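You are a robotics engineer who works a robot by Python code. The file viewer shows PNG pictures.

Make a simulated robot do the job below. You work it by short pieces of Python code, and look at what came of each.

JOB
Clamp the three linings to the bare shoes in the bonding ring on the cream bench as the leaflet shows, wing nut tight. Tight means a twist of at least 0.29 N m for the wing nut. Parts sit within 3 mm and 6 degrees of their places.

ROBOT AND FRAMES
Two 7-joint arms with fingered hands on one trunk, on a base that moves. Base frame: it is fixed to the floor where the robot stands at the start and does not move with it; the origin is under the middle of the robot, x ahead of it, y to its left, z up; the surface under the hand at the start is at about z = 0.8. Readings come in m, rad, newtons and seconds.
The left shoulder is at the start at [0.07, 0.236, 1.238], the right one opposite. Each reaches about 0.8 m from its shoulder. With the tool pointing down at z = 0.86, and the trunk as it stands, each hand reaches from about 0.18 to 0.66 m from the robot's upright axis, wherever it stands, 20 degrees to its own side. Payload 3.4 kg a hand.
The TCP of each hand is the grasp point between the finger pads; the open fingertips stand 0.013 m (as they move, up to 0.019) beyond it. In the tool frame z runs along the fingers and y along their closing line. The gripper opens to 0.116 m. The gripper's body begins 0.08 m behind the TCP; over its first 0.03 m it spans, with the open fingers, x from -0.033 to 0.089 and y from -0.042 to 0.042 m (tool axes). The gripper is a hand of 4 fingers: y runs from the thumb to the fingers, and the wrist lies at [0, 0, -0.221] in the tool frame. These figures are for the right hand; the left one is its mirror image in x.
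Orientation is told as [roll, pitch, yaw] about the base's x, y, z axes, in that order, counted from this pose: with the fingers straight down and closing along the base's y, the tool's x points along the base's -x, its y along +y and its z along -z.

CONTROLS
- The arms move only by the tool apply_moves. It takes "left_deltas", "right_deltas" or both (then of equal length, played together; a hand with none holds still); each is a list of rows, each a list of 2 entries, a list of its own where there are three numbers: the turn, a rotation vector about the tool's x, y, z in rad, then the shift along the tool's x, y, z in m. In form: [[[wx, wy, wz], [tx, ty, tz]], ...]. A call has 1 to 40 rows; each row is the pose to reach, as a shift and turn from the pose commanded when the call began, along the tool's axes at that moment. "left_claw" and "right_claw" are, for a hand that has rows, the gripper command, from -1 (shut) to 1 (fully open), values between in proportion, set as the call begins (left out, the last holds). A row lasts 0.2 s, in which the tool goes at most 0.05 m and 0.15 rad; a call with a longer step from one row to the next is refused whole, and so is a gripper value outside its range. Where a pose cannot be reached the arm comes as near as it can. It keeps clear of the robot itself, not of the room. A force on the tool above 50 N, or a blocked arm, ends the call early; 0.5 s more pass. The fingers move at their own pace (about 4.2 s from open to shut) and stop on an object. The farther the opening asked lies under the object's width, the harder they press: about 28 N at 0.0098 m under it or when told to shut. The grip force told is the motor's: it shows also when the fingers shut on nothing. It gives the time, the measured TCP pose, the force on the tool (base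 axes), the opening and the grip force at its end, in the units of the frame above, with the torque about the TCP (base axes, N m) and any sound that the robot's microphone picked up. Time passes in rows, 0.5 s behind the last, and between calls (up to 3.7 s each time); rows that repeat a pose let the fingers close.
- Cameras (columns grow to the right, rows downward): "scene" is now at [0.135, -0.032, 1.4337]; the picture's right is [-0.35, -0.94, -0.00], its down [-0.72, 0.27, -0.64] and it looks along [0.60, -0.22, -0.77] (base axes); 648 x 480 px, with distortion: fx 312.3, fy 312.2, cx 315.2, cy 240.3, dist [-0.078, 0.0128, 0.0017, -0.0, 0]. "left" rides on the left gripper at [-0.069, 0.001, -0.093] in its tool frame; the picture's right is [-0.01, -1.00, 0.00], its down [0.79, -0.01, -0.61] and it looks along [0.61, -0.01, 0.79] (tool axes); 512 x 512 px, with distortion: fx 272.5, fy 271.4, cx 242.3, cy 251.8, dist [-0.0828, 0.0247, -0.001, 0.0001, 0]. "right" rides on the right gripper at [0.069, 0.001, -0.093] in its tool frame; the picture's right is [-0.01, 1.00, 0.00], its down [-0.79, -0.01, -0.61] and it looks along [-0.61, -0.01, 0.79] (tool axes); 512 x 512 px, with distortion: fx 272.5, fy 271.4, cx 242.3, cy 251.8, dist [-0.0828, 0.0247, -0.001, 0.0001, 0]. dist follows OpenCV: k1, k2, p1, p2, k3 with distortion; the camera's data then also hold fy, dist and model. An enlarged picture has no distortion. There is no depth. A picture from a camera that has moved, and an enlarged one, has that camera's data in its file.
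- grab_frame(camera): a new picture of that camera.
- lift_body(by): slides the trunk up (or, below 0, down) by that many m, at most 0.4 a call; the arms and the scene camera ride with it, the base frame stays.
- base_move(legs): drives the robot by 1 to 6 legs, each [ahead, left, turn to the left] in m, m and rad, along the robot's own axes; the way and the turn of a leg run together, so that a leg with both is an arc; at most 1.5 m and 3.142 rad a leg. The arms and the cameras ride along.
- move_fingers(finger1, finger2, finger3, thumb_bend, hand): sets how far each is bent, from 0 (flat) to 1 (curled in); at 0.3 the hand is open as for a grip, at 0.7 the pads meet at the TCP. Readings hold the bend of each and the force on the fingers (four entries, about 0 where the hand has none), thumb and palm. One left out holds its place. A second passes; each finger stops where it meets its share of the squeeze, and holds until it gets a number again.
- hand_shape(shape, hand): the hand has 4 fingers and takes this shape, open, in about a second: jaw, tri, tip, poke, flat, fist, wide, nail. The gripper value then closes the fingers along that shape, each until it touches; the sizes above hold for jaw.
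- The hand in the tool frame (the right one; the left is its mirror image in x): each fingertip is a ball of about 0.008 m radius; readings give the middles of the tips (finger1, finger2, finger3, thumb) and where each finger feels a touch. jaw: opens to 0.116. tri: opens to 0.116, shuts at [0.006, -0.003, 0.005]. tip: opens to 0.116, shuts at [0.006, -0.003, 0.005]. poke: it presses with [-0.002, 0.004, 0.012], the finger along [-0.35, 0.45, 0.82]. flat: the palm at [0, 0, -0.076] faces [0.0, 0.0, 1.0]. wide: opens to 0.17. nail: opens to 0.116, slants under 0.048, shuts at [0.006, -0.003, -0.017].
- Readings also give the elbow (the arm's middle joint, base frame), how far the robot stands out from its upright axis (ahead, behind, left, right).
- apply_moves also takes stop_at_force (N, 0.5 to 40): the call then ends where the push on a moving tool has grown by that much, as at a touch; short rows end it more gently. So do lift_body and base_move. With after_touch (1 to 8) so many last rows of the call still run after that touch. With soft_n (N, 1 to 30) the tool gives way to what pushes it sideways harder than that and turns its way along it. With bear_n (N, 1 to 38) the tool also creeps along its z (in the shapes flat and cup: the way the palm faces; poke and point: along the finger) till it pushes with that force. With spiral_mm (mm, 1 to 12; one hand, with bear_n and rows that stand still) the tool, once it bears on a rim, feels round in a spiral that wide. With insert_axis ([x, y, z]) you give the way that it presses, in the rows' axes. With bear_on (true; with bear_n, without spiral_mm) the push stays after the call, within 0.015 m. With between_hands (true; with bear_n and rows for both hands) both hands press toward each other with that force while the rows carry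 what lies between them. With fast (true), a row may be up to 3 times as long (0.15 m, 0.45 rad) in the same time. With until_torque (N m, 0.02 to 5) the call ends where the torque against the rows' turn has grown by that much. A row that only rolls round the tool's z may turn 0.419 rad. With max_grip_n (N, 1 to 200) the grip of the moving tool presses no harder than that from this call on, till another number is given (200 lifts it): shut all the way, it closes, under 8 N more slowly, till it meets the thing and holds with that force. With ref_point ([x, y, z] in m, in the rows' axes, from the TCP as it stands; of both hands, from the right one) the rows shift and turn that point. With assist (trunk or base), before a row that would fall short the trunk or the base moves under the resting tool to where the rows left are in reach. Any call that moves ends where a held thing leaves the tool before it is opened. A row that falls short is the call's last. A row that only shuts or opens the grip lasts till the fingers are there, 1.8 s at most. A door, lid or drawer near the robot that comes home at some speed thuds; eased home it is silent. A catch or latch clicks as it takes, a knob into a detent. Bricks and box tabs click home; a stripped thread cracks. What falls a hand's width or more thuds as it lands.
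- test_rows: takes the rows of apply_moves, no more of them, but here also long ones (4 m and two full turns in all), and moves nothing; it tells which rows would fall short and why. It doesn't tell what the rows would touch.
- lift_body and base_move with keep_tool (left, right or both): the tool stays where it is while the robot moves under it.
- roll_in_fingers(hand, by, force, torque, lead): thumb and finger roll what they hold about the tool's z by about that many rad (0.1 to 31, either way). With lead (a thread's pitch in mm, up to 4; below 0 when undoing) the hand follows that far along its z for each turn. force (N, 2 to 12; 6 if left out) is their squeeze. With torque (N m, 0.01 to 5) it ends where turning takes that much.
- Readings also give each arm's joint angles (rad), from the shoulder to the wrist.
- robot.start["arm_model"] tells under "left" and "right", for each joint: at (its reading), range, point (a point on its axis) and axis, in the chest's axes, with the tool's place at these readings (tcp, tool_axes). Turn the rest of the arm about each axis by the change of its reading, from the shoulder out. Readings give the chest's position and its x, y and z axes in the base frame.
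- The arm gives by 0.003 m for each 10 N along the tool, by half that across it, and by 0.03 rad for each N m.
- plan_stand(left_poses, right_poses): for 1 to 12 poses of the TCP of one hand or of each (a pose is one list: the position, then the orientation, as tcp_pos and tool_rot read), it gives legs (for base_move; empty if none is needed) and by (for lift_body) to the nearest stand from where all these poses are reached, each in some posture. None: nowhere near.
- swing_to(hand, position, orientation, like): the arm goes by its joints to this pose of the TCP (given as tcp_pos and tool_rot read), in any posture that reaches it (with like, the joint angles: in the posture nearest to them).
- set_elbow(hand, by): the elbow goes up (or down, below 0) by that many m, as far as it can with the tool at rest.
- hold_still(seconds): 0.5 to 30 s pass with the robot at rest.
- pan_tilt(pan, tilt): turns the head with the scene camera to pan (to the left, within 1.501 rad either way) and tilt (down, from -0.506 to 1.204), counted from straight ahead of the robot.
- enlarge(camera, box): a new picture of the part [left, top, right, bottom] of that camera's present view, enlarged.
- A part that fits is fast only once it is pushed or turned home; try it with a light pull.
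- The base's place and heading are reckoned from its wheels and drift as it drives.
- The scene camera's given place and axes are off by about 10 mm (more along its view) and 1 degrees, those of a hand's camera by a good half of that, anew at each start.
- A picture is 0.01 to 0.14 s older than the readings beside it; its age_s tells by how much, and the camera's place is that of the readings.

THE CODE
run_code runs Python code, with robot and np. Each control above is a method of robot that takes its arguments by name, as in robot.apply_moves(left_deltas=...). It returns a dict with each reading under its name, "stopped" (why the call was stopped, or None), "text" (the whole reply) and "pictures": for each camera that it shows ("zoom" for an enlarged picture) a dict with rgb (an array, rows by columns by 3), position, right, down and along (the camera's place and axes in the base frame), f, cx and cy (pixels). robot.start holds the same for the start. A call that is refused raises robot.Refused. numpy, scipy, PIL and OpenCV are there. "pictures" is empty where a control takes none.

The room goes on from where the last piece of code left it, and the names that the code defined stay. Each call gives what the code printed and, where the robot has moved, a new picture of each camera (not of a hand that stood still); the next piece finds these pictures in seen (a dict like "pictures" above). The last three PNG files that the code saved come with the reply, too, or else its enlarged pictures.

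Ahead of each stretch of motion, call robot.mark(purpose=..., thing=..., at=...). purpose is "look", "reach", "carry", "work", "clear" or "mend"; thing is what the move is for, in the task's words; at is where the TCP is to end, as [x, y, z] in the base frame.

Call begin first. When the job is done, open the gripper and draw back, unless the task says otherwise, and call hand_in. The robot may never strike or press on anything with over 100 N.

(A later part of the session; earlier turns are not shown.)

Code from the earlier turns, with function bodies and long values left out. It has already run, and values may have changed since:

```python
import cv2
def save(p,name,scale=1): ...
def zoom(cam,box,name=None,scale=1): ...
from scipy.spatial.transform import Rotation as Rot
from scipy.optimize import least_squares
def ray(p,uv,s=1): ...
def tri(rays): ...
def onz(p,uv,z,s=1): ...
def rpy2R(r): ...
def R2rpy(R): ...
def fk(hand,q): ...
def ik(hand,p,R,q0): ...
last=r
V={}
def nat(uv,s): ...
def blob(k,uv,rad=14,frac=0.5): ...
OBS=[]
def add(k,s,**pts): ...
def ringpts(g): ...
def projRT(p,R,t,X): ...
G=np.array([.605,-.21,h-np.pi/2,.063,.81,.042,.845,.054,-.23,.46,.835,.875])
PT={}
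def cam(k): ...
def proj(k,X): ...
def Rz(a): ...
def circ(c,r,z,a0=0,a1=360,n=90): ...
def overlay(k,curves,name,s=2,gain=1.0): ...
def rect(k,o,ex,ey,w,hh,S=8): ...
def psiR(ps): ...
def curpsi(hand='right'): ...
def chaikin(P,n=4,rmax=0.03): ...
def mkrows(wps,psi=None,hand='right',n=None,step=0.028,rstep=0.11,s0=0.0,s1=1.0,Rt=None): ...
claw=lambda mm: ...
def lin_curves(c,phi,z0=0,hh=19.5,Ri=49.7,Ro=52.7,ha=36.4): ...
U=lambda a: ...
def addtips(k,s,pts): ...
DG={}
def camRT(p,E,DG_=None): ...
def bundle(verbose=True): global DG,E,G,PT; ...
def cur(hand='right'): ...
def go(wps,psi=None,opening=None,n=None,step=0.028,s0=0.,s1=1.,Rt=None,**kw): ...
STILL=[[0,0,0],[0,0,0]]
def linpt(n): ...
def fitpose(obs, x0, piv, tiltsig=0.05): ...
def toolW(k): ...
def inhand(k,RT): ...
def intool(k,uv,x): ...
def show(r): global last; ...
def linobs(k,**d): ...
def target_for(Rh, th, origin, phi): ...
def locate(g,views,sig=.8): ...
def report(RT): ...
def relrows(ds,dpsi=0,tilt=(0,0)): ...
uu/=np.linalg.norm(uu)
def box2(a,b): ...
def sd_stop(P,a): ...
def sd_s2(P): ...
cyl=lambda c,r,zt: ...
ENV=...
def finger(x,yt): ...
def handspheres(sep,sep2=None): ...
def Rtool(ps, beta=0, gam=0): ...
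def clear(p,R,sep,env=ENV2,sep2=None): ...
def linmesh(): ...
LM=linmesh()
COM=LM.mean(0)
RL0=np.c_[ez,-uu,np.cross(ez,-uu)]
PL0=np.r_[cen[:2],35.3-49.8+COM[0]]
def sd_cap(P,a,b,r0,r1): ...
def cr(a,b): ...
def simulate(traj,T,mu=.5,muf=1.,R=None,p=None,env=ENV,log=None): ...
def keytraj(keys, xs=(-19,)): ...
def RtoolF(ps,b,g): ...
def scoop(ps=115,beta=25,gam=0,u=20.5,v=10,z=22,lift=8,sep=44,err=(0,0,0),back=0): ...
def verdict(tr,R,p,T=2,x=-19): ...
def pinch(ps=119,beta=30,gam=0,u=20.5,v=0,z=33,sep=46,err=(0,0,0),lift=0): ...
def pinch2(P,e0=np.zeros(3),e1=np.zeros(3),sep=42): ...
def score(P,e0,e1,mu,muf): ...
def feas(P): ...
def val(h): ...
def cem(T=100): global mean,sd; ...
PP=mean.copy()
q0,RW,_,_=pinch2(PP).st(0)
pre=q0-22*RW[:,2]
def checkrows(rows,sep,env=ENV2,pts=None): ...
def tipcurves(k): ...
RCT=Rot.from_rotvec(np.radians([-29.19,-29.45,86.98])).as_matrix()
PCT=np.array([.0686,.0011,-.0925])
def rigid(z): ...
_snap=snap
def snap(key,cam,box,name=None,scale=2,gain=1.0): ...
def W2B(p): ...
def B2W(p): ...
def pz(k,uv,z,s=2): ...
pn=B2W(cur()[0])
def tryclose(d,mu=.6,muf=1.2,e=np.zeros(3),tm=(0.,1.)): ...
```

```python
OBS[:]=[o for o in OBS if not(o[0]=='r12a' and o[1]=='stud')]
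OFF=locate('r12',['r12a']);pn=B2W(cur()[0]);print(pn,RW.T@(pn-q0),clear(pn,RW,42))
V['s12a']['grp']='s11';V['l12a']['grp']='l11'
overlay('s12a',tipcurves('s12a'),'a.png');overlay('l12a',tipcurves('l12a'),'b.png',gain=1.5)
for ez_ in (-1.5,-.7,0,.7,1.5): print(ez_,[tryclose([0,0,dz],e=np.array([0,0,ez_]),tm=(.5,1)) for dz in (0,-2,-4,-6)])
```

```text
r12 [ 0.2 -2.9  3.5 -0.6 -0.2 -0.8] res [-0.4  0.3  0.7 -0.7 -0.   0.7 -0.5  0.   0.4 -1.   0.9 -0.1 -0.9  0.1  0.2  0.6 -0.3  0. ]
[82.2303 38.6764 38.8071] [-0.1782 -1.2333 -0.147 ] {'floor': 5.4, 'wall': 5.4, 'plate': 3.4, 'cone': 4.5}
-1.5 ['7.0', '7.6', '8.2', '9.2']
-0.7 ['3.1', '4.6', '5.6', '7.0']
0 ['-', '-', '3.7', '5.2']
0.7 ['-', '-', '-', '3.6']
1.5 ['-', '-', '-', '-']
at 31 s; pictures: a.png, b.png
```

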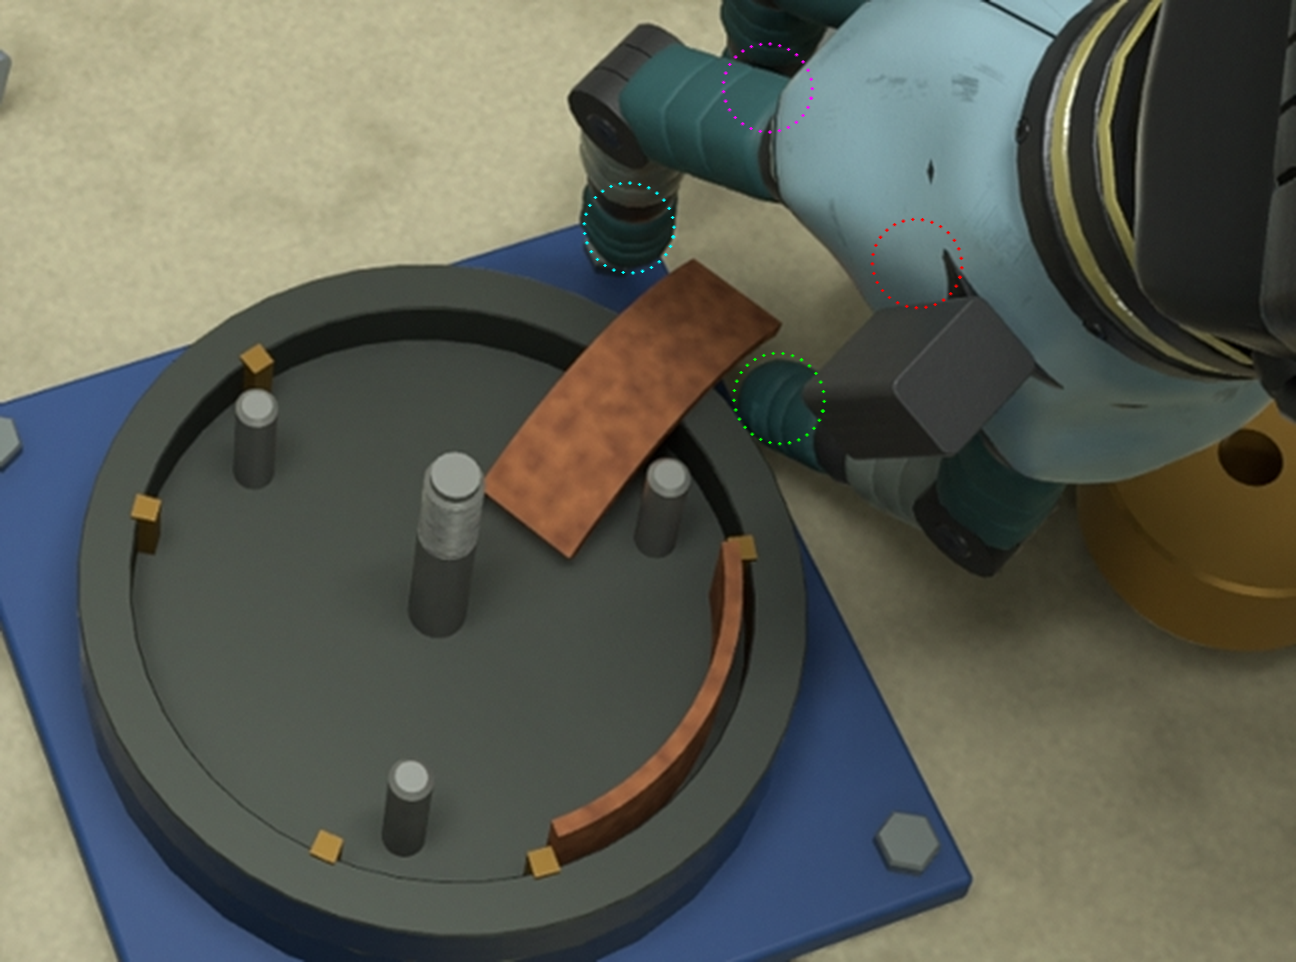

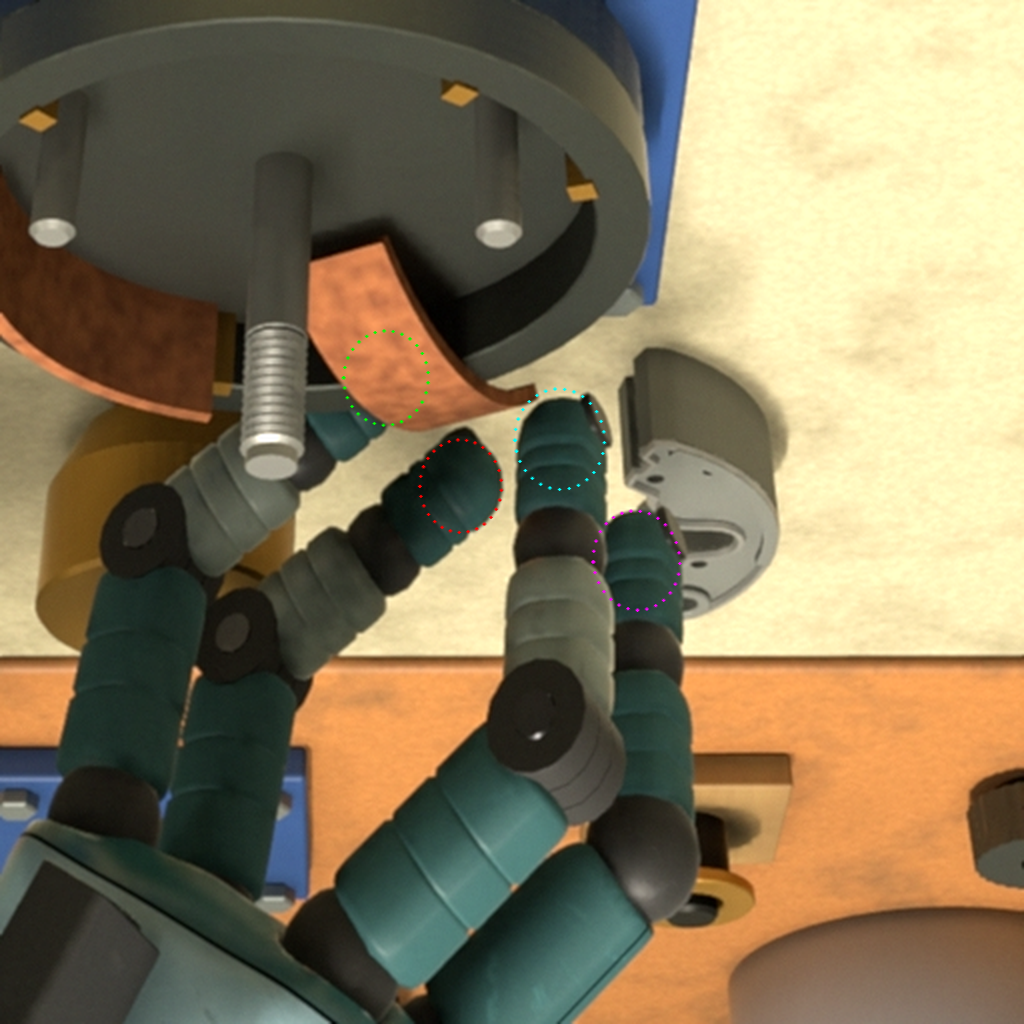

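```python
ERR=np.array([-.4,.6,.5])
show(robot.apply_moves(right_deltas=[STILL],right_claw=claw(15),max_grip_n=5))
snap('r13a','right',[160,220,330,390],'a.png',gain=1.4);snap('s13a','scene',[318,266,398,342],'b.png');snap('l13a','left',[200,345,300,445],'c.png',gain=1.5);
```

```text
stopped: None | t 32.2 | tcpW [81.9 39.1 39.8] rot [-0.524, 0.118] psi 114.9
contact_force: [0.5, -0.2, 0.8] | mean force: [0.07, 0.18, 0.28] | wrist_torque: [-0.01, 0.04, 0.01] | opening: 0.0161 | grasp_force: 0.1 | bend: [0.7, 0.7, 0.7, 0.65] | finger forces: [0.0, 0.2, 0.5, 0.1, 0.0, 0.0] | fingertips: [[0.0185, 0.0092, 0.002], [-0.0189, 0.0104, 0.0015], [-0.0195, -0.0104, 0.0013], [0.0193, -0.0116, 0.003]] | touch: [-, -, [-0.0212, -0.0031, 0.0038], -] | joint angles: [0.356, 1.299, -1.009, 2.115, -2.59, 0.794, 0.635]
at 33 s; pictures: scene, right, a.png, b.png, c.png
```

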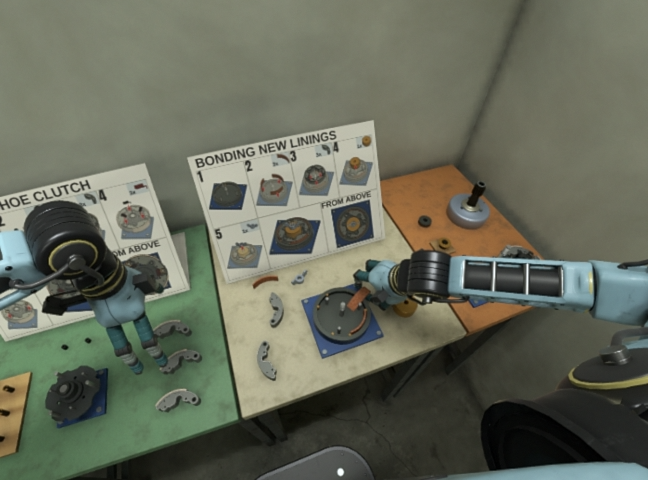

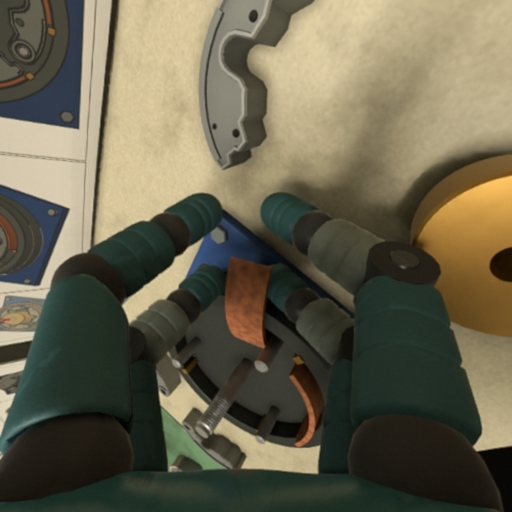

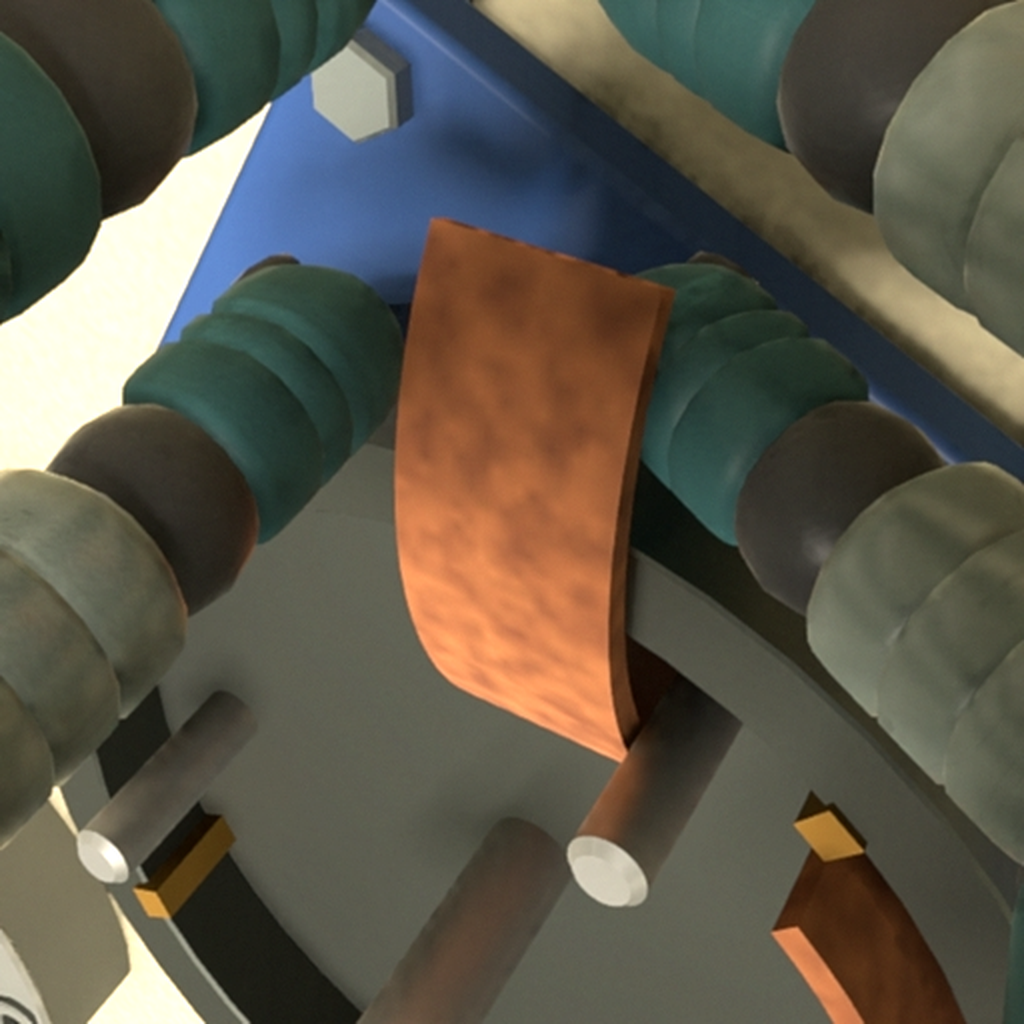

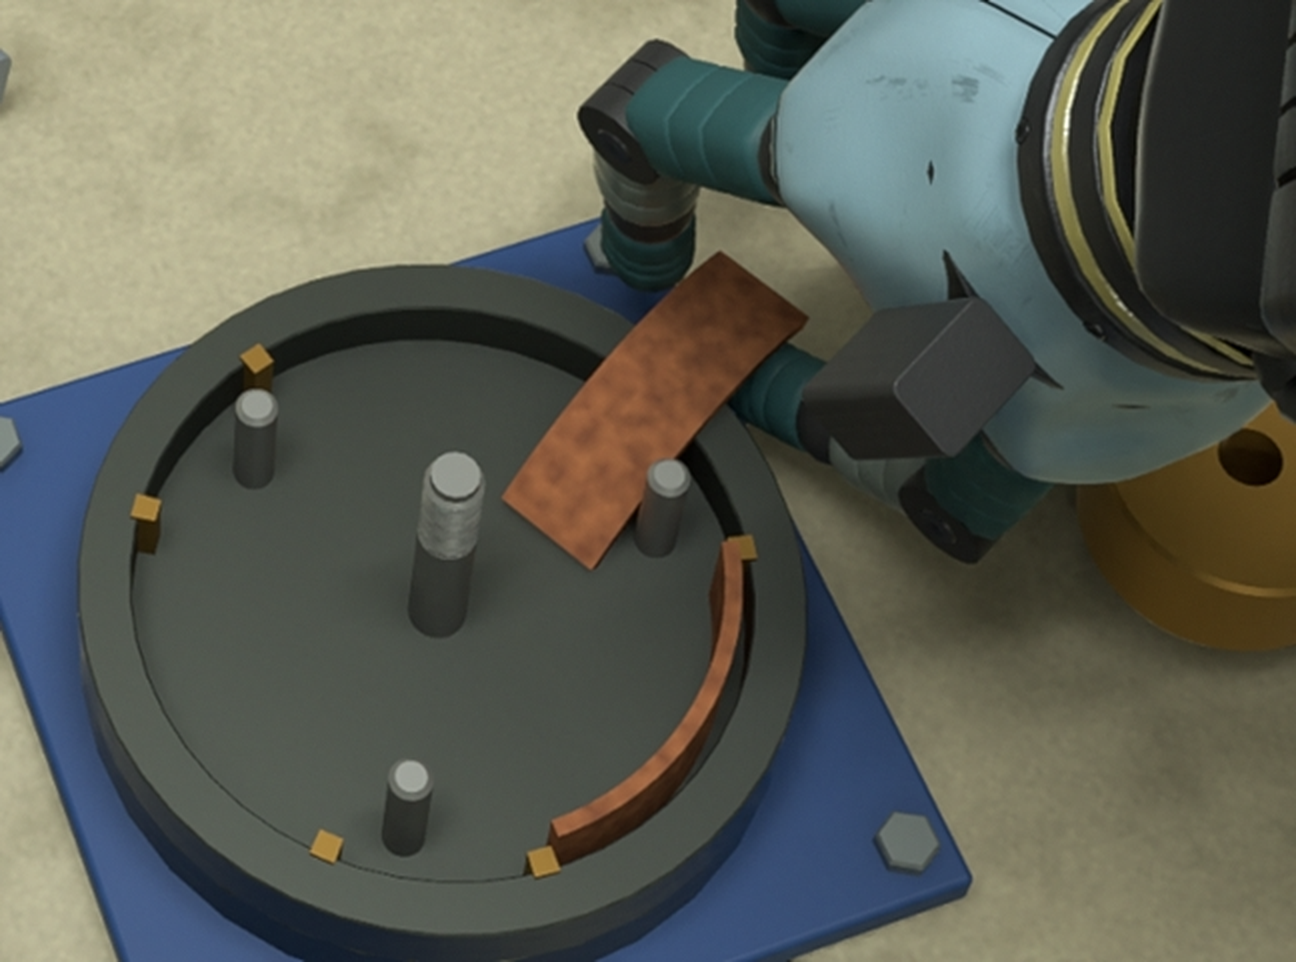

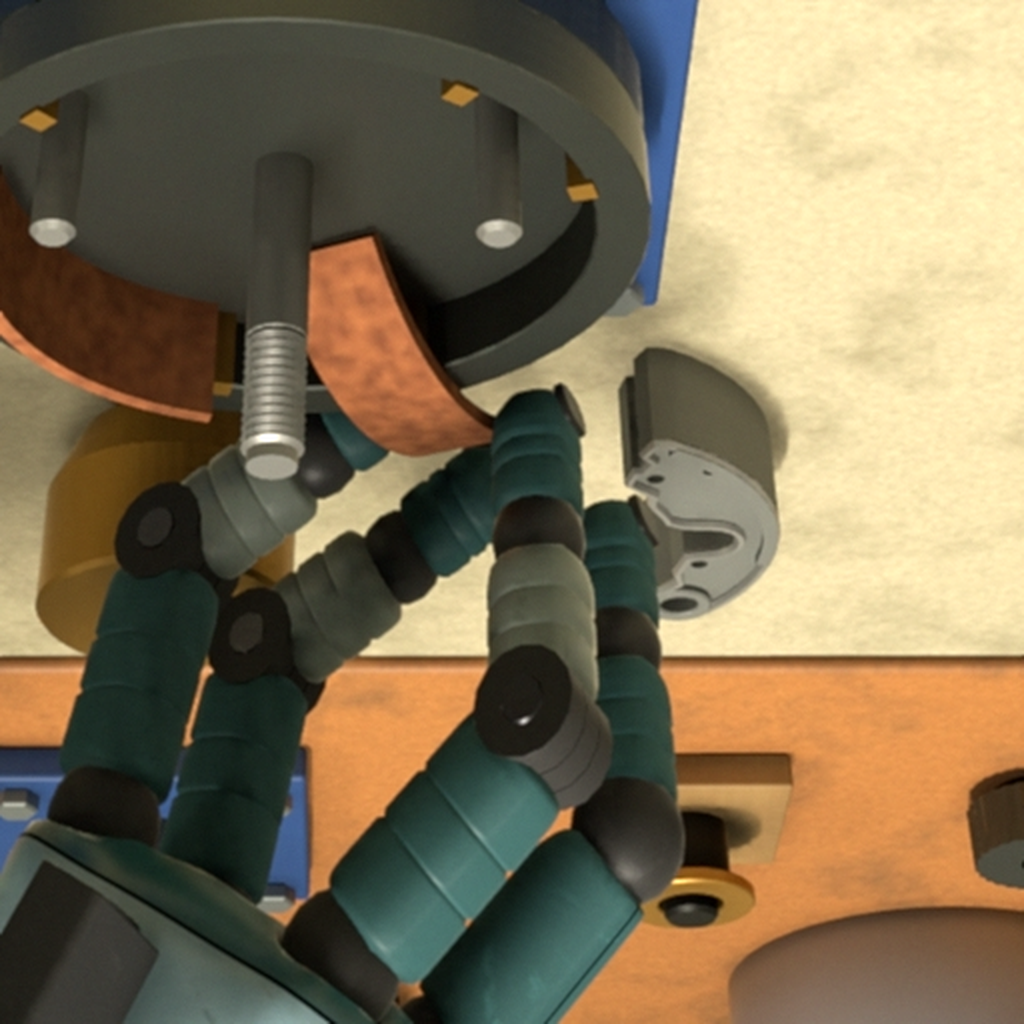

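```python
V['r13a']['grp']='r12';V['s13a']['grp']='s11';V['l13a']['grp']='l11'
def fit6(obs,R,t):
    def T(x): Q=cv2.Rodrigues(x[3:])[0];c=R@COM+t;return Q@R,Q@(t-c)+c+x[:3]
    def f(x):
        R_,t_=T(x);return np.concatenate([(proj(k,W2B(R_@m+t_))[0]-nat(uv,2)) for k,m,uv in obs])
    s=least_squares(f,np.zeros(6),x_scale=[1,1,1,.02,.02,.02]);print('res',s.fun.round(1));return T(s.x)
for n in ['mbo','mto','pbo','pto']: print(n,(RL0@(linpt(n)-COM)+PL0).round(1))
nm={}
for X in ['X1','X2','X3','X4']: nm[X]=min(['mbo','mto','pbo','pto'],key=lambda n:np.linalg.norm(RL0@(linpt(n)-COM)+PL0-B2W(PT[X])))
o=[('r13a',linpt(nm['X3']),(433,218)),('r13a',linpt(nm['X4']),(662,286)),('r13a',linpt(nm['X1']),(626,761)),('s13a',linpt(nm['X1']),(592,569)),('s13a',linpt(nm['X2']),(503,497)),('s13a',linpt(nm['X3']),(721,251)),('s13a',linpt(nm['X4']),(809,318)),('l13a',linpt(nm['X2']),(374,237))]
R1,t1=fit6(o,RL0,PL0-RL0@COM)
for X in nm: print(X,(R1@linpt(nm[X])+t1).round(1))
Pt=(LM@R1.T+t1-pn)@RW;sel=abs(Pt[:,0]+19)<1;print(Pt[sel&((LM[:,2]<.1)|(LM[:,2]>19.7))].round(1))
def try2(d,tm,mu=.6,muf=1.2,e=np.zeros(3)):
    o=tuple(PP[:3]);c=pn+RW@(e+[0,0,-.5]);c1=c+RW@np.array(d,float);sp=lambda t:16.3-8*np.clip((t-.4)/.6,0,1)
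    ks=[(t,c+(c1-c)*np.clip((t-tm[0])/(tm[1]-tm[0]),0,1),o,sp(t),-sp(t)) for t in np.linspace(0,1,11)]
    tr=keytraj(ks+[(1.25,c1+[0,0,14],o,8.3,-8.3)]);R,p,_=simulate(tr,1.3,mu,muf,R1,R1@COM+t1+[0,0,.2]);q,Rt_,_,_=tr.st(2);m=R.T@(Rt_@[-19,0,5]+q-p)+COM;hh=m[2] if R[2,2]>0 else 19.8-m[2]
    return str(round(hh,1)) if abs(np.hypot(m[0],m[1])-51.1)<.6 and abs((Rt_.T@R[:,2])[2])>.9 else '-'
for dy in (-2,0,2):
    print(dy,'first',[try2([0,dy,dz],(.1,.4)) for dz in (0,-2,-4,-6,-8,-10)]);print(dy,'with',[try2([0,dy,dz],(.4,1)) for dz in (-2,-4,-6,-8,-10)])
```

```text
mbo [68.9 46.3 27.9]
mto [78.4 28.9 27.9]
pbo [14.7 16.5 27.9]
pto [24.2 -0.9 27.9]
res [-0.3 -1.4  0.4  0.7  9.1  3.3 -5.3 -3.7 -3.9 -4.5  0.1 -1.4 -0.8 -0.6  3.6 -0.5]
X1 [26.6 -0.8 24.4]
X2 [17.8 16.9 24.9]
X3 [72.9 44.  33.1]
X4 [81.7 26.3 32.5]
[[-19.1  -6.6   5.5]
 [-18.8  10.8  -3.9]
 [-18.1  -7.8   3.3]
 [-19.9  -8.1   2.7]
 [-19.5   9.4  -6.6]]
-2 first ['4.9', '9.5', '-', '-', '-', '-']
-2 with ['4.6', '6.5', '7.6', '9.4', '11.4']
0 first ['-', '6.4', '11.7', '-', '-', '-']
0 with ['0.7', '5.0', '6.8', '8.5', '10.1']
2 first ['-', '3.6', '7.8', '-', '-', '-']
2 with ['-', '4.6', '5.7', '7.4', '9.2']
at 33 s; pictures: none, as the robot has not moved
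```

```python
def trel(ds,**kw):
    global ERR
    p0,R0_=np.array(last['right_tcp_pos']),rpy2R(last['right_tool_rot'])
    show(robot.apply_moves(right_deltas=[[[0,0,0],(np.array(d)/1000).tolist()] for d in ds],**kw))
    e=B2W(last['right_tcp_pos'])-B2W(p0+R0_@np.array(ds[-1])/1000);ERR=.85*(ERR+e) if not last['stopped'] else np.zeros(3)
    print('moved(tool)',(R0_.T@(np.array(last['right_tcp_pos'])-p0)*1000).round(1),'ERR',ERR.round(1))
trel([[0,-1,-1.3],[0,-1.6,-2.7]])
snap('r14a','right',[160,220,330,390],'a.png',gain=1.4);snap('s14a','scene',[318,266,398,342],'b.png');snap('l14a','left',[200,345,300,445],'c.png',gain=1.5);
```

```text
stopped: None | t 33.4 | tcpW [81.  39.4 41.2] rot [-0.524, 0.118] psi 114.9
contact_force: [0.7, 0.3, 0.8] | wrist_torque: [0.03, 0.02, -0.01] | opening: 0.0148 | grasp_force: 0.0 | bend: [0.65, 0.65, 0.65, 0.65] | finger forces: [0.1, 0.1, 0.1, 0.0, 0.0, 0.0] | fingertips: [[0.0191, 0.015, 0.0052], [-0.0192, 0.016, 0.005], [-0.0189, -0.0161, 0.0048], [0.0195, -0.0149, 0.0051]] | joint angles: [0.36, 1.3, -1.005, 2.122, -2.585, 0.801, 0.634]
moved(tool) [-0.5 -1.3 -0.9] ERR [-0.8  0.9 -1. ]
at 34 s; pictures: scene, right, a.png, b.png, c.png
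```

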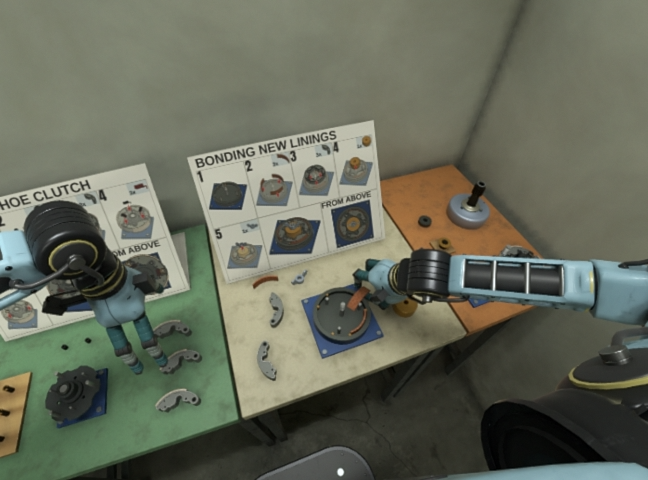

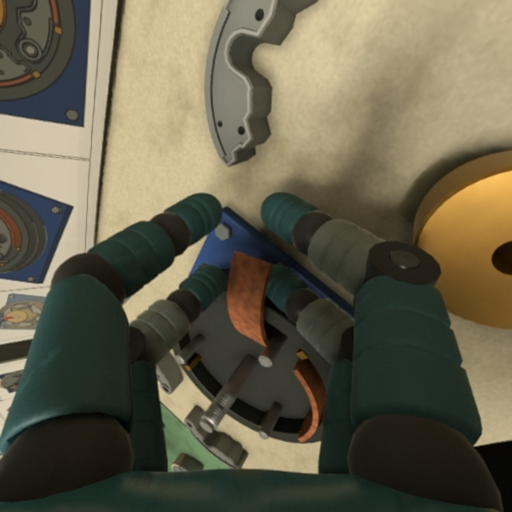

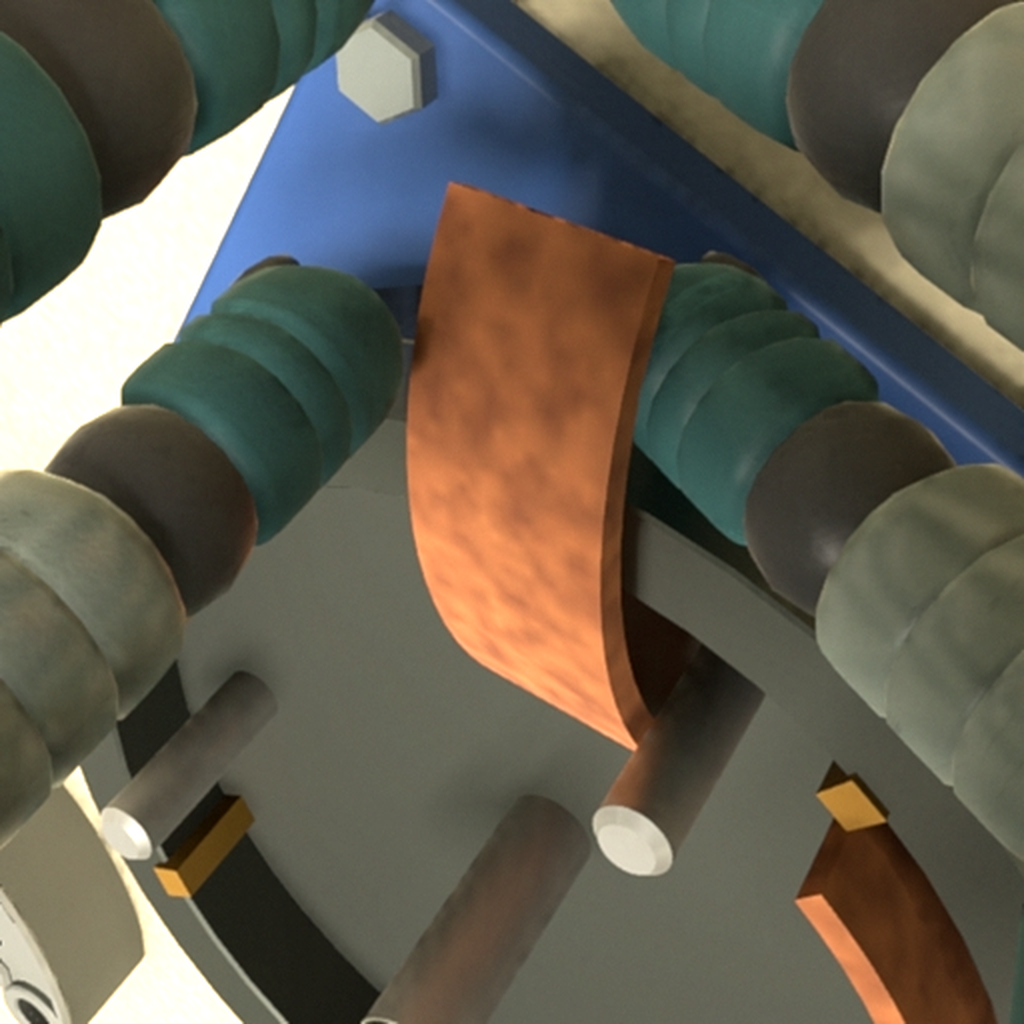

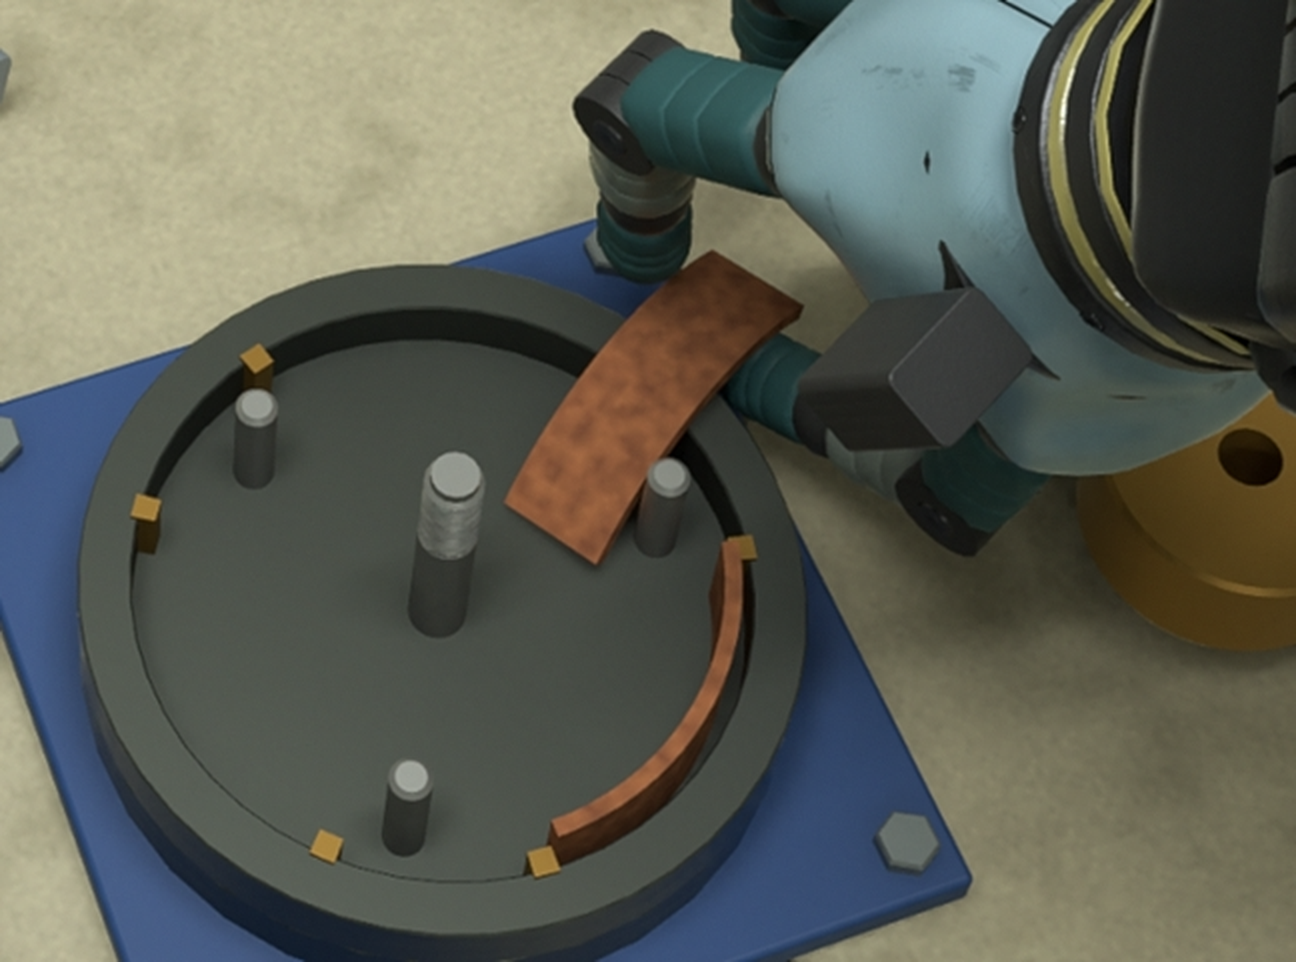

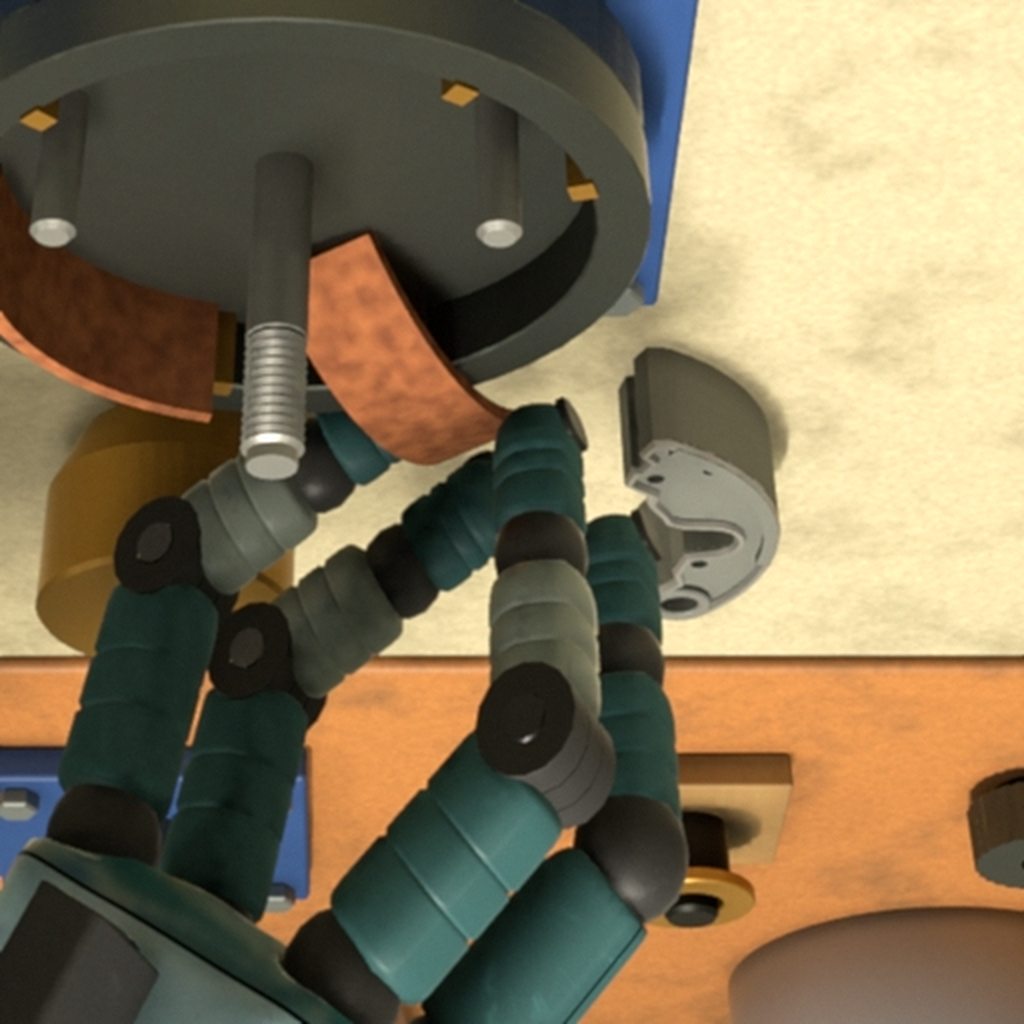

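```python
add('r14a',2,bBR=(375,69),s1=(852,806),pB=(630,843),pA=(124,835),s4=(175,882),sh2h=(29,1003))
OFF=locate('r14',['r14a']);pn=B2W(cur()[0]);print(pn);V['s14a']['grp']='s11';V['l14a']['grp']='l11'
o=[('r14a',linpt(nm['X3']),(450,183)),('r14a',linpt(nm['X4']),(658,256)),('r14a',linpt(nm['X1']),(636,750)),('s14a',linpt(nm['X1']),(597,565)),('s14a',linpt(nm['X2']),(505,501)),('s14a',linpt(nm['X3']),(713,250)),('s14a',linpt(nm['X4']),(803,307)),('l14a',linpt(nm['X2']),(370,235))]
R1,t1=fit6(o,R1,t1)
for X in nm: print(X,(R1@linpt(nm[X])+t1).round(1))
Pt=(LM@R1.T+t1-pn)@RW;sel=abs(Pt[:,0]+19)<1;print(Pt[sel&((LM[:,2]<.1)|(LM[:,2]>19.7))].round(1))
for ez_ in (-.5,.5,1.5):
  for mu,muf in ((.4,.9),(.8,1.5)): print(ez_,mu,[try2([0,0,dz],(.5,1.),mu,muf,e=np.array([0,0,ez_])) for dz in (0,-2,-4,-6,-8)])
```

```text
r14 [ 6.3  1.1  7.1 -0.4  0.1  0.2] res [ 0.2  1.1  0.9 -0.6  0.1  0.9 -1.1 -0.8 -1.7 -2.6  1.6  2.1]
[81.0186 39.0217 41.4193]
res [-0.1 -2.6  0.3  1.5 10.5  4.3 -5.8 -4.6 -4.1 -4.6 -0.4 -1.5 -1.  -0.8  4.6 -1. ]
X1 [27.1 -1.  26.7]
X2 [18.  16.5 24.3]
X3 [72.  45.7 31.3]
X4 [81.2 28.3 33.6]
[[-18.6  -5.4   9.8]
 [-19.2  10.2  -2.5]
 [-19.3  -7.3   7.2]
 [-18.3   8.6  -4.5]
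 [-20.    8.3  -5.1]]
-0.5 0.4 ['-', '-', '-', '-', '-']
-0.5 0.8 ['11.2', '12.7', '-', '-', '-']
0.5 0.4 ['8.5', '9.1', '9.9', '11.4', '13.3']
0.5 0.8 ['7.7', '8.4', '9.5', '11.0', '12.8']
1.5 0.4 ['6.2', '7.0', '7.6', '9.2', '10.7']
1.5 0.8 ['5.9', '6.6', '7.5', '9.2', '10.5']
at 34 s; pictures: none, as the robot has not moved
```

```python
show(robot.apply_moves(right_deltas=[STILL],right_claw=-1,max_grip_n=4))
snap('r15a','right',[160,220,330,390],'a.png',gain=1.4);snap('s15a','scene',[318,266,398,342],'b.png');snap('l15a','left',[200,345,300,445],'c.png',gain=1.5);
```

```text
stopped: None | t 34.8 | tcpW [81.2 39.5 41.5] rot [-0.524, 0.118] psi 114.9
contact_force: [0.4, 0.5, 0.5] | mean force: [0.58, -0.06, -0.04] | wrist_torque: [0.0, 0.03, -0.02] | opening: 0.0 | grasp_force: 3.1 | bend: [0.71, 0.7, 0.7, 0.7] | finger forces: [0.1, 2.3, 2.6, 0.0, 0.0, 0.0] | fingertips: [[0.0192, 0.0062, 0.0053], [-0.0189, 0.0063, 0.0043], [-0.0195, -0.0082, 0.0049], [0.0199, -0.0051, 0.0038]] | touch: [-, [-0.0166, 0.001, 0.0049], [-0.0198, -0.0015, 0.0047], -] | joint angles: [0.36, 1.302, -1.005, 2.122, -2.585, 0.801, 0.634]
at 35 s; pictures: scene, right, a.png, b.png, c.png
```

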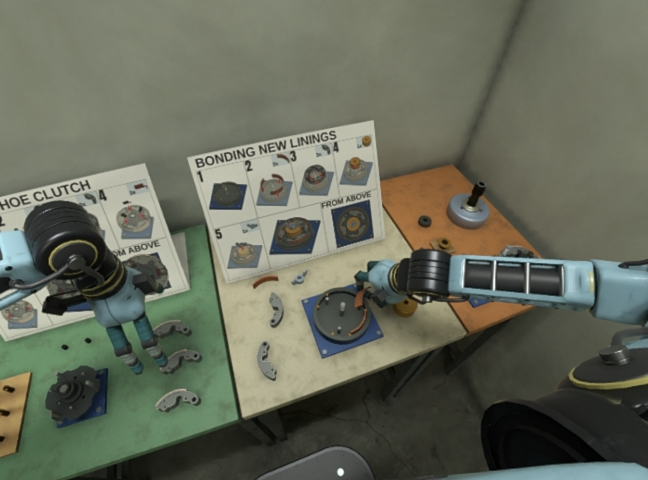

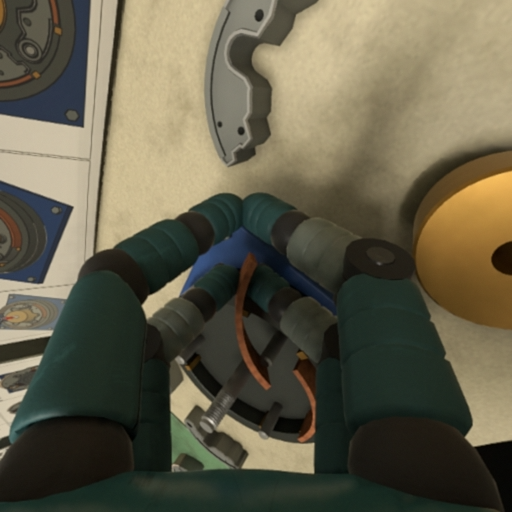

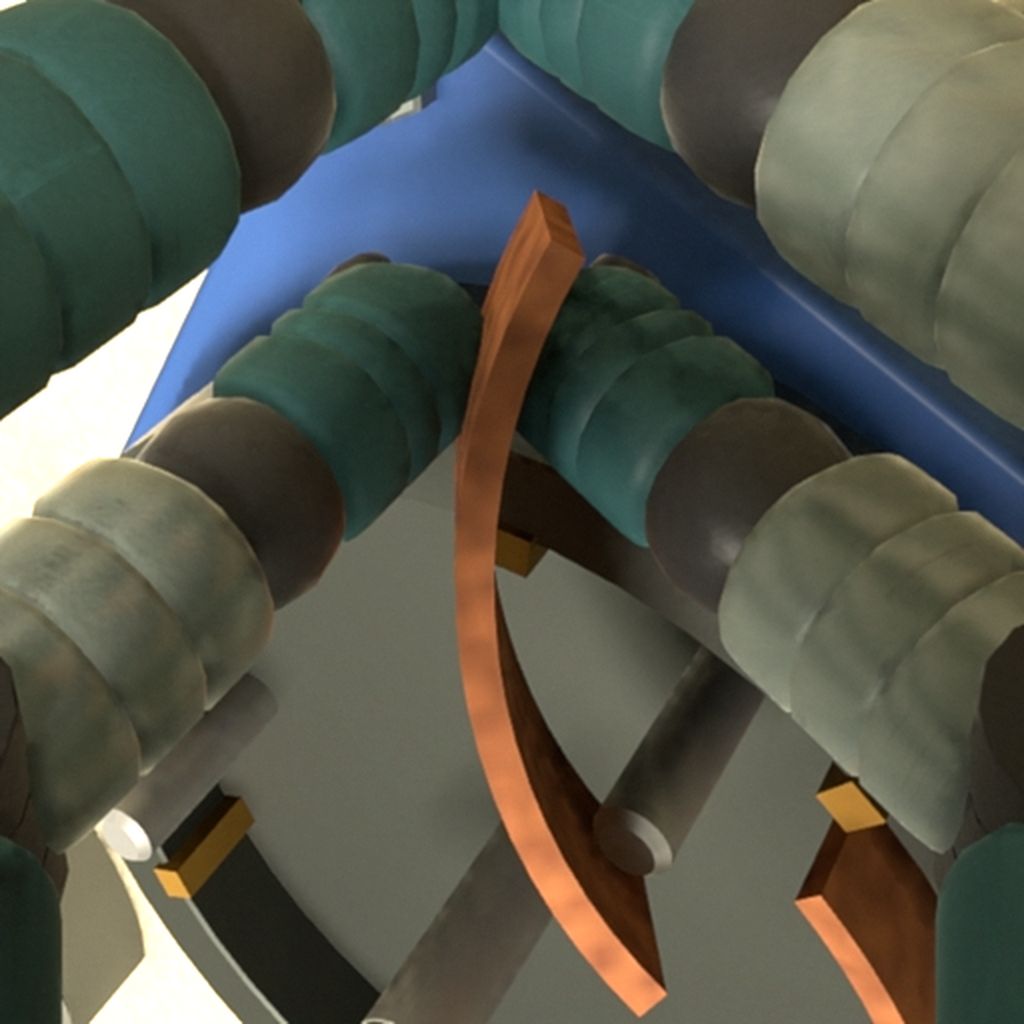

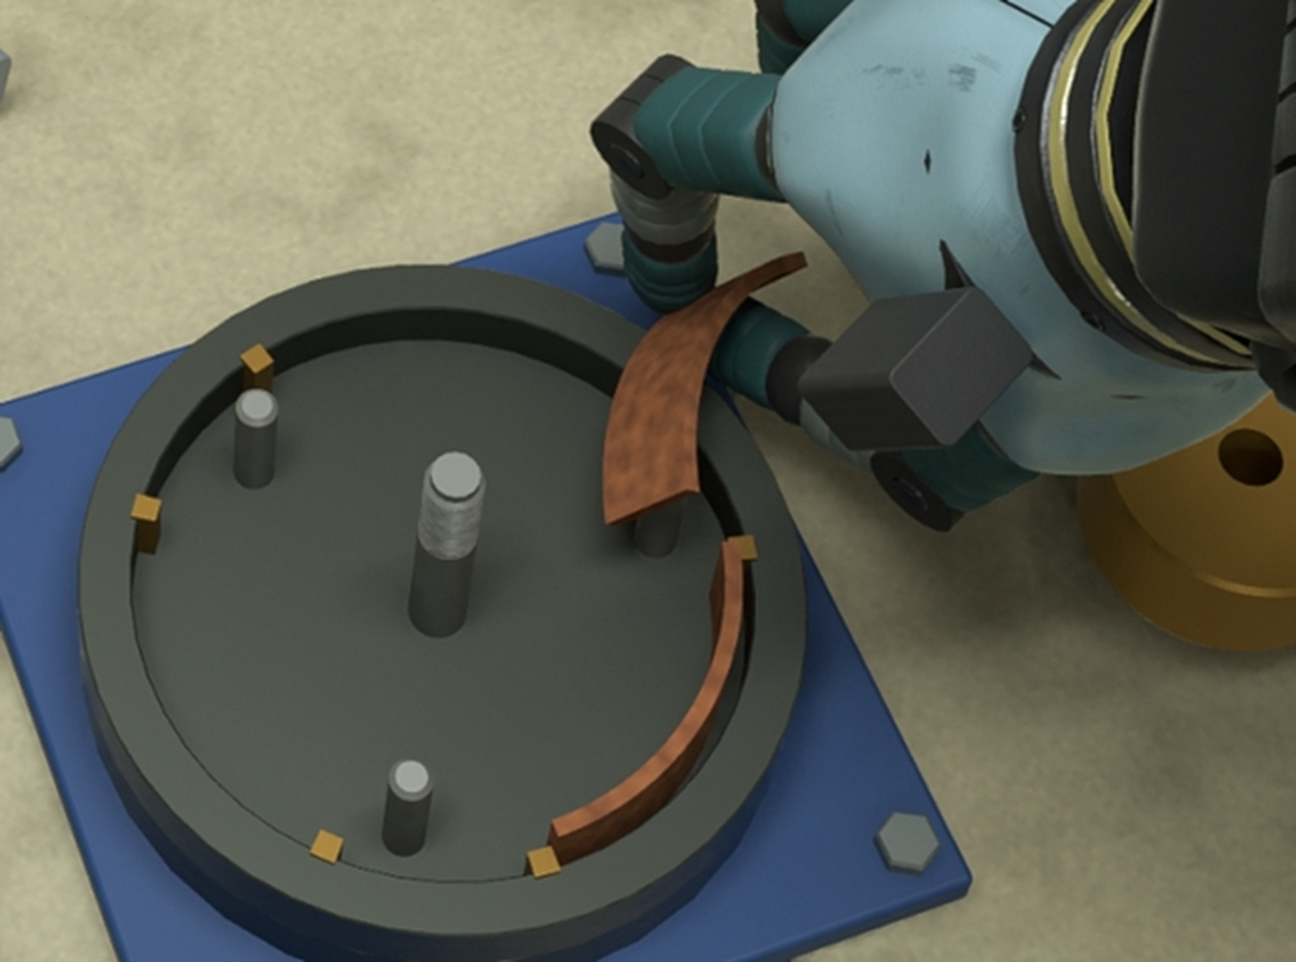

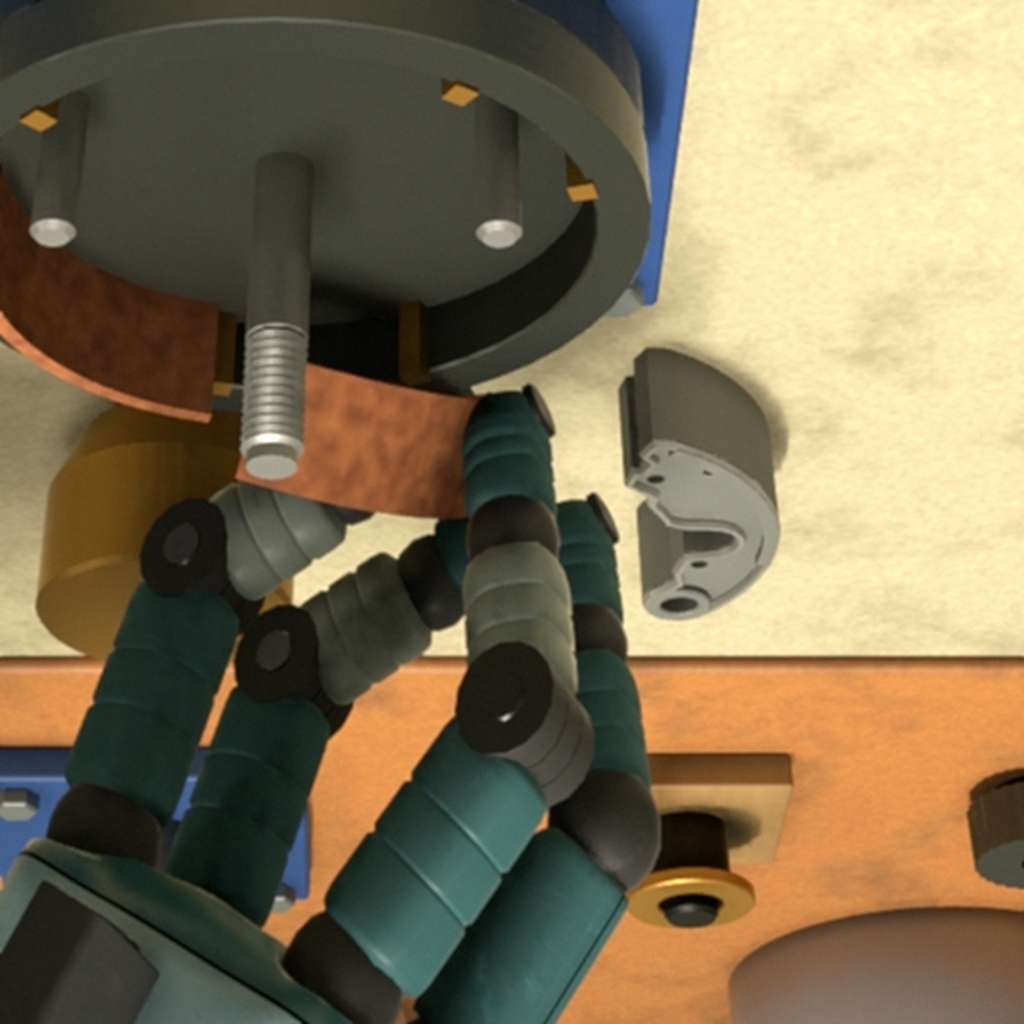

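```python
V['r15a']['grp']='r14';V['s15a']['grp']='s11';V['l15a']['grp']='l11'
o=linobs('r15a',mbo=(537,190),mbi=(565,206),mto=(553,240),mti=(586,258),pto=(640,1017),pti=(667,994))+linobs('s15a',pbo=(605,521),pto=(687,489),pti=(700,490),mto=(802,252),mti=(806,265))+linobs('l15a',pto=(238,481))
R2,t2_=fit6(o,Rot.from_rotvec(uu*-.8).as_matrix()@R1,(R1@COM+t1)-Rot.from_rotvec(uu*-.8).as_matrix()@R1@COM)
Rh,th=inhand('r15a',(R2,t2_));m=Rh.T@(np.array([-19,-.5,5])-th);print('pinch r',np.hypot(*m[:2]),'ang',np.degrees(np.arctan2(m[1],m[0])),'h',m[2]);print(Rh)
print({n:round(float(f(LM@R2.T+t2_).min()),1) for n,f in ENV.items()})
```

```text
res [ 0.   1.1  0.1  0.9  0.4  0.4  0.4  0.4  0.5 -1.3 -0.1 -0.6  0.9 -0.5  0.3 -2.  -0.4 -1.2 -0.8 -1.  -0.2 -0.3 -1.1 -0.3]
pinch r 51.2050526033277 ang -20.9058769124915 h 4.501803776934892
[[-0.0768 -0.8862  0.4569]
 [-0.9935  0.1068  0.0401]
 [-0.0844 -0.4508 -0.8886]]
{'floor': 11.6, 'wall': 0.7, 's2': 1.8, 'pinB': 0.1, 'stud': 24.3, 'plate': 14.3, 'table': 22.9}
at 35 s; pictures: none, as the robot has not moved
```

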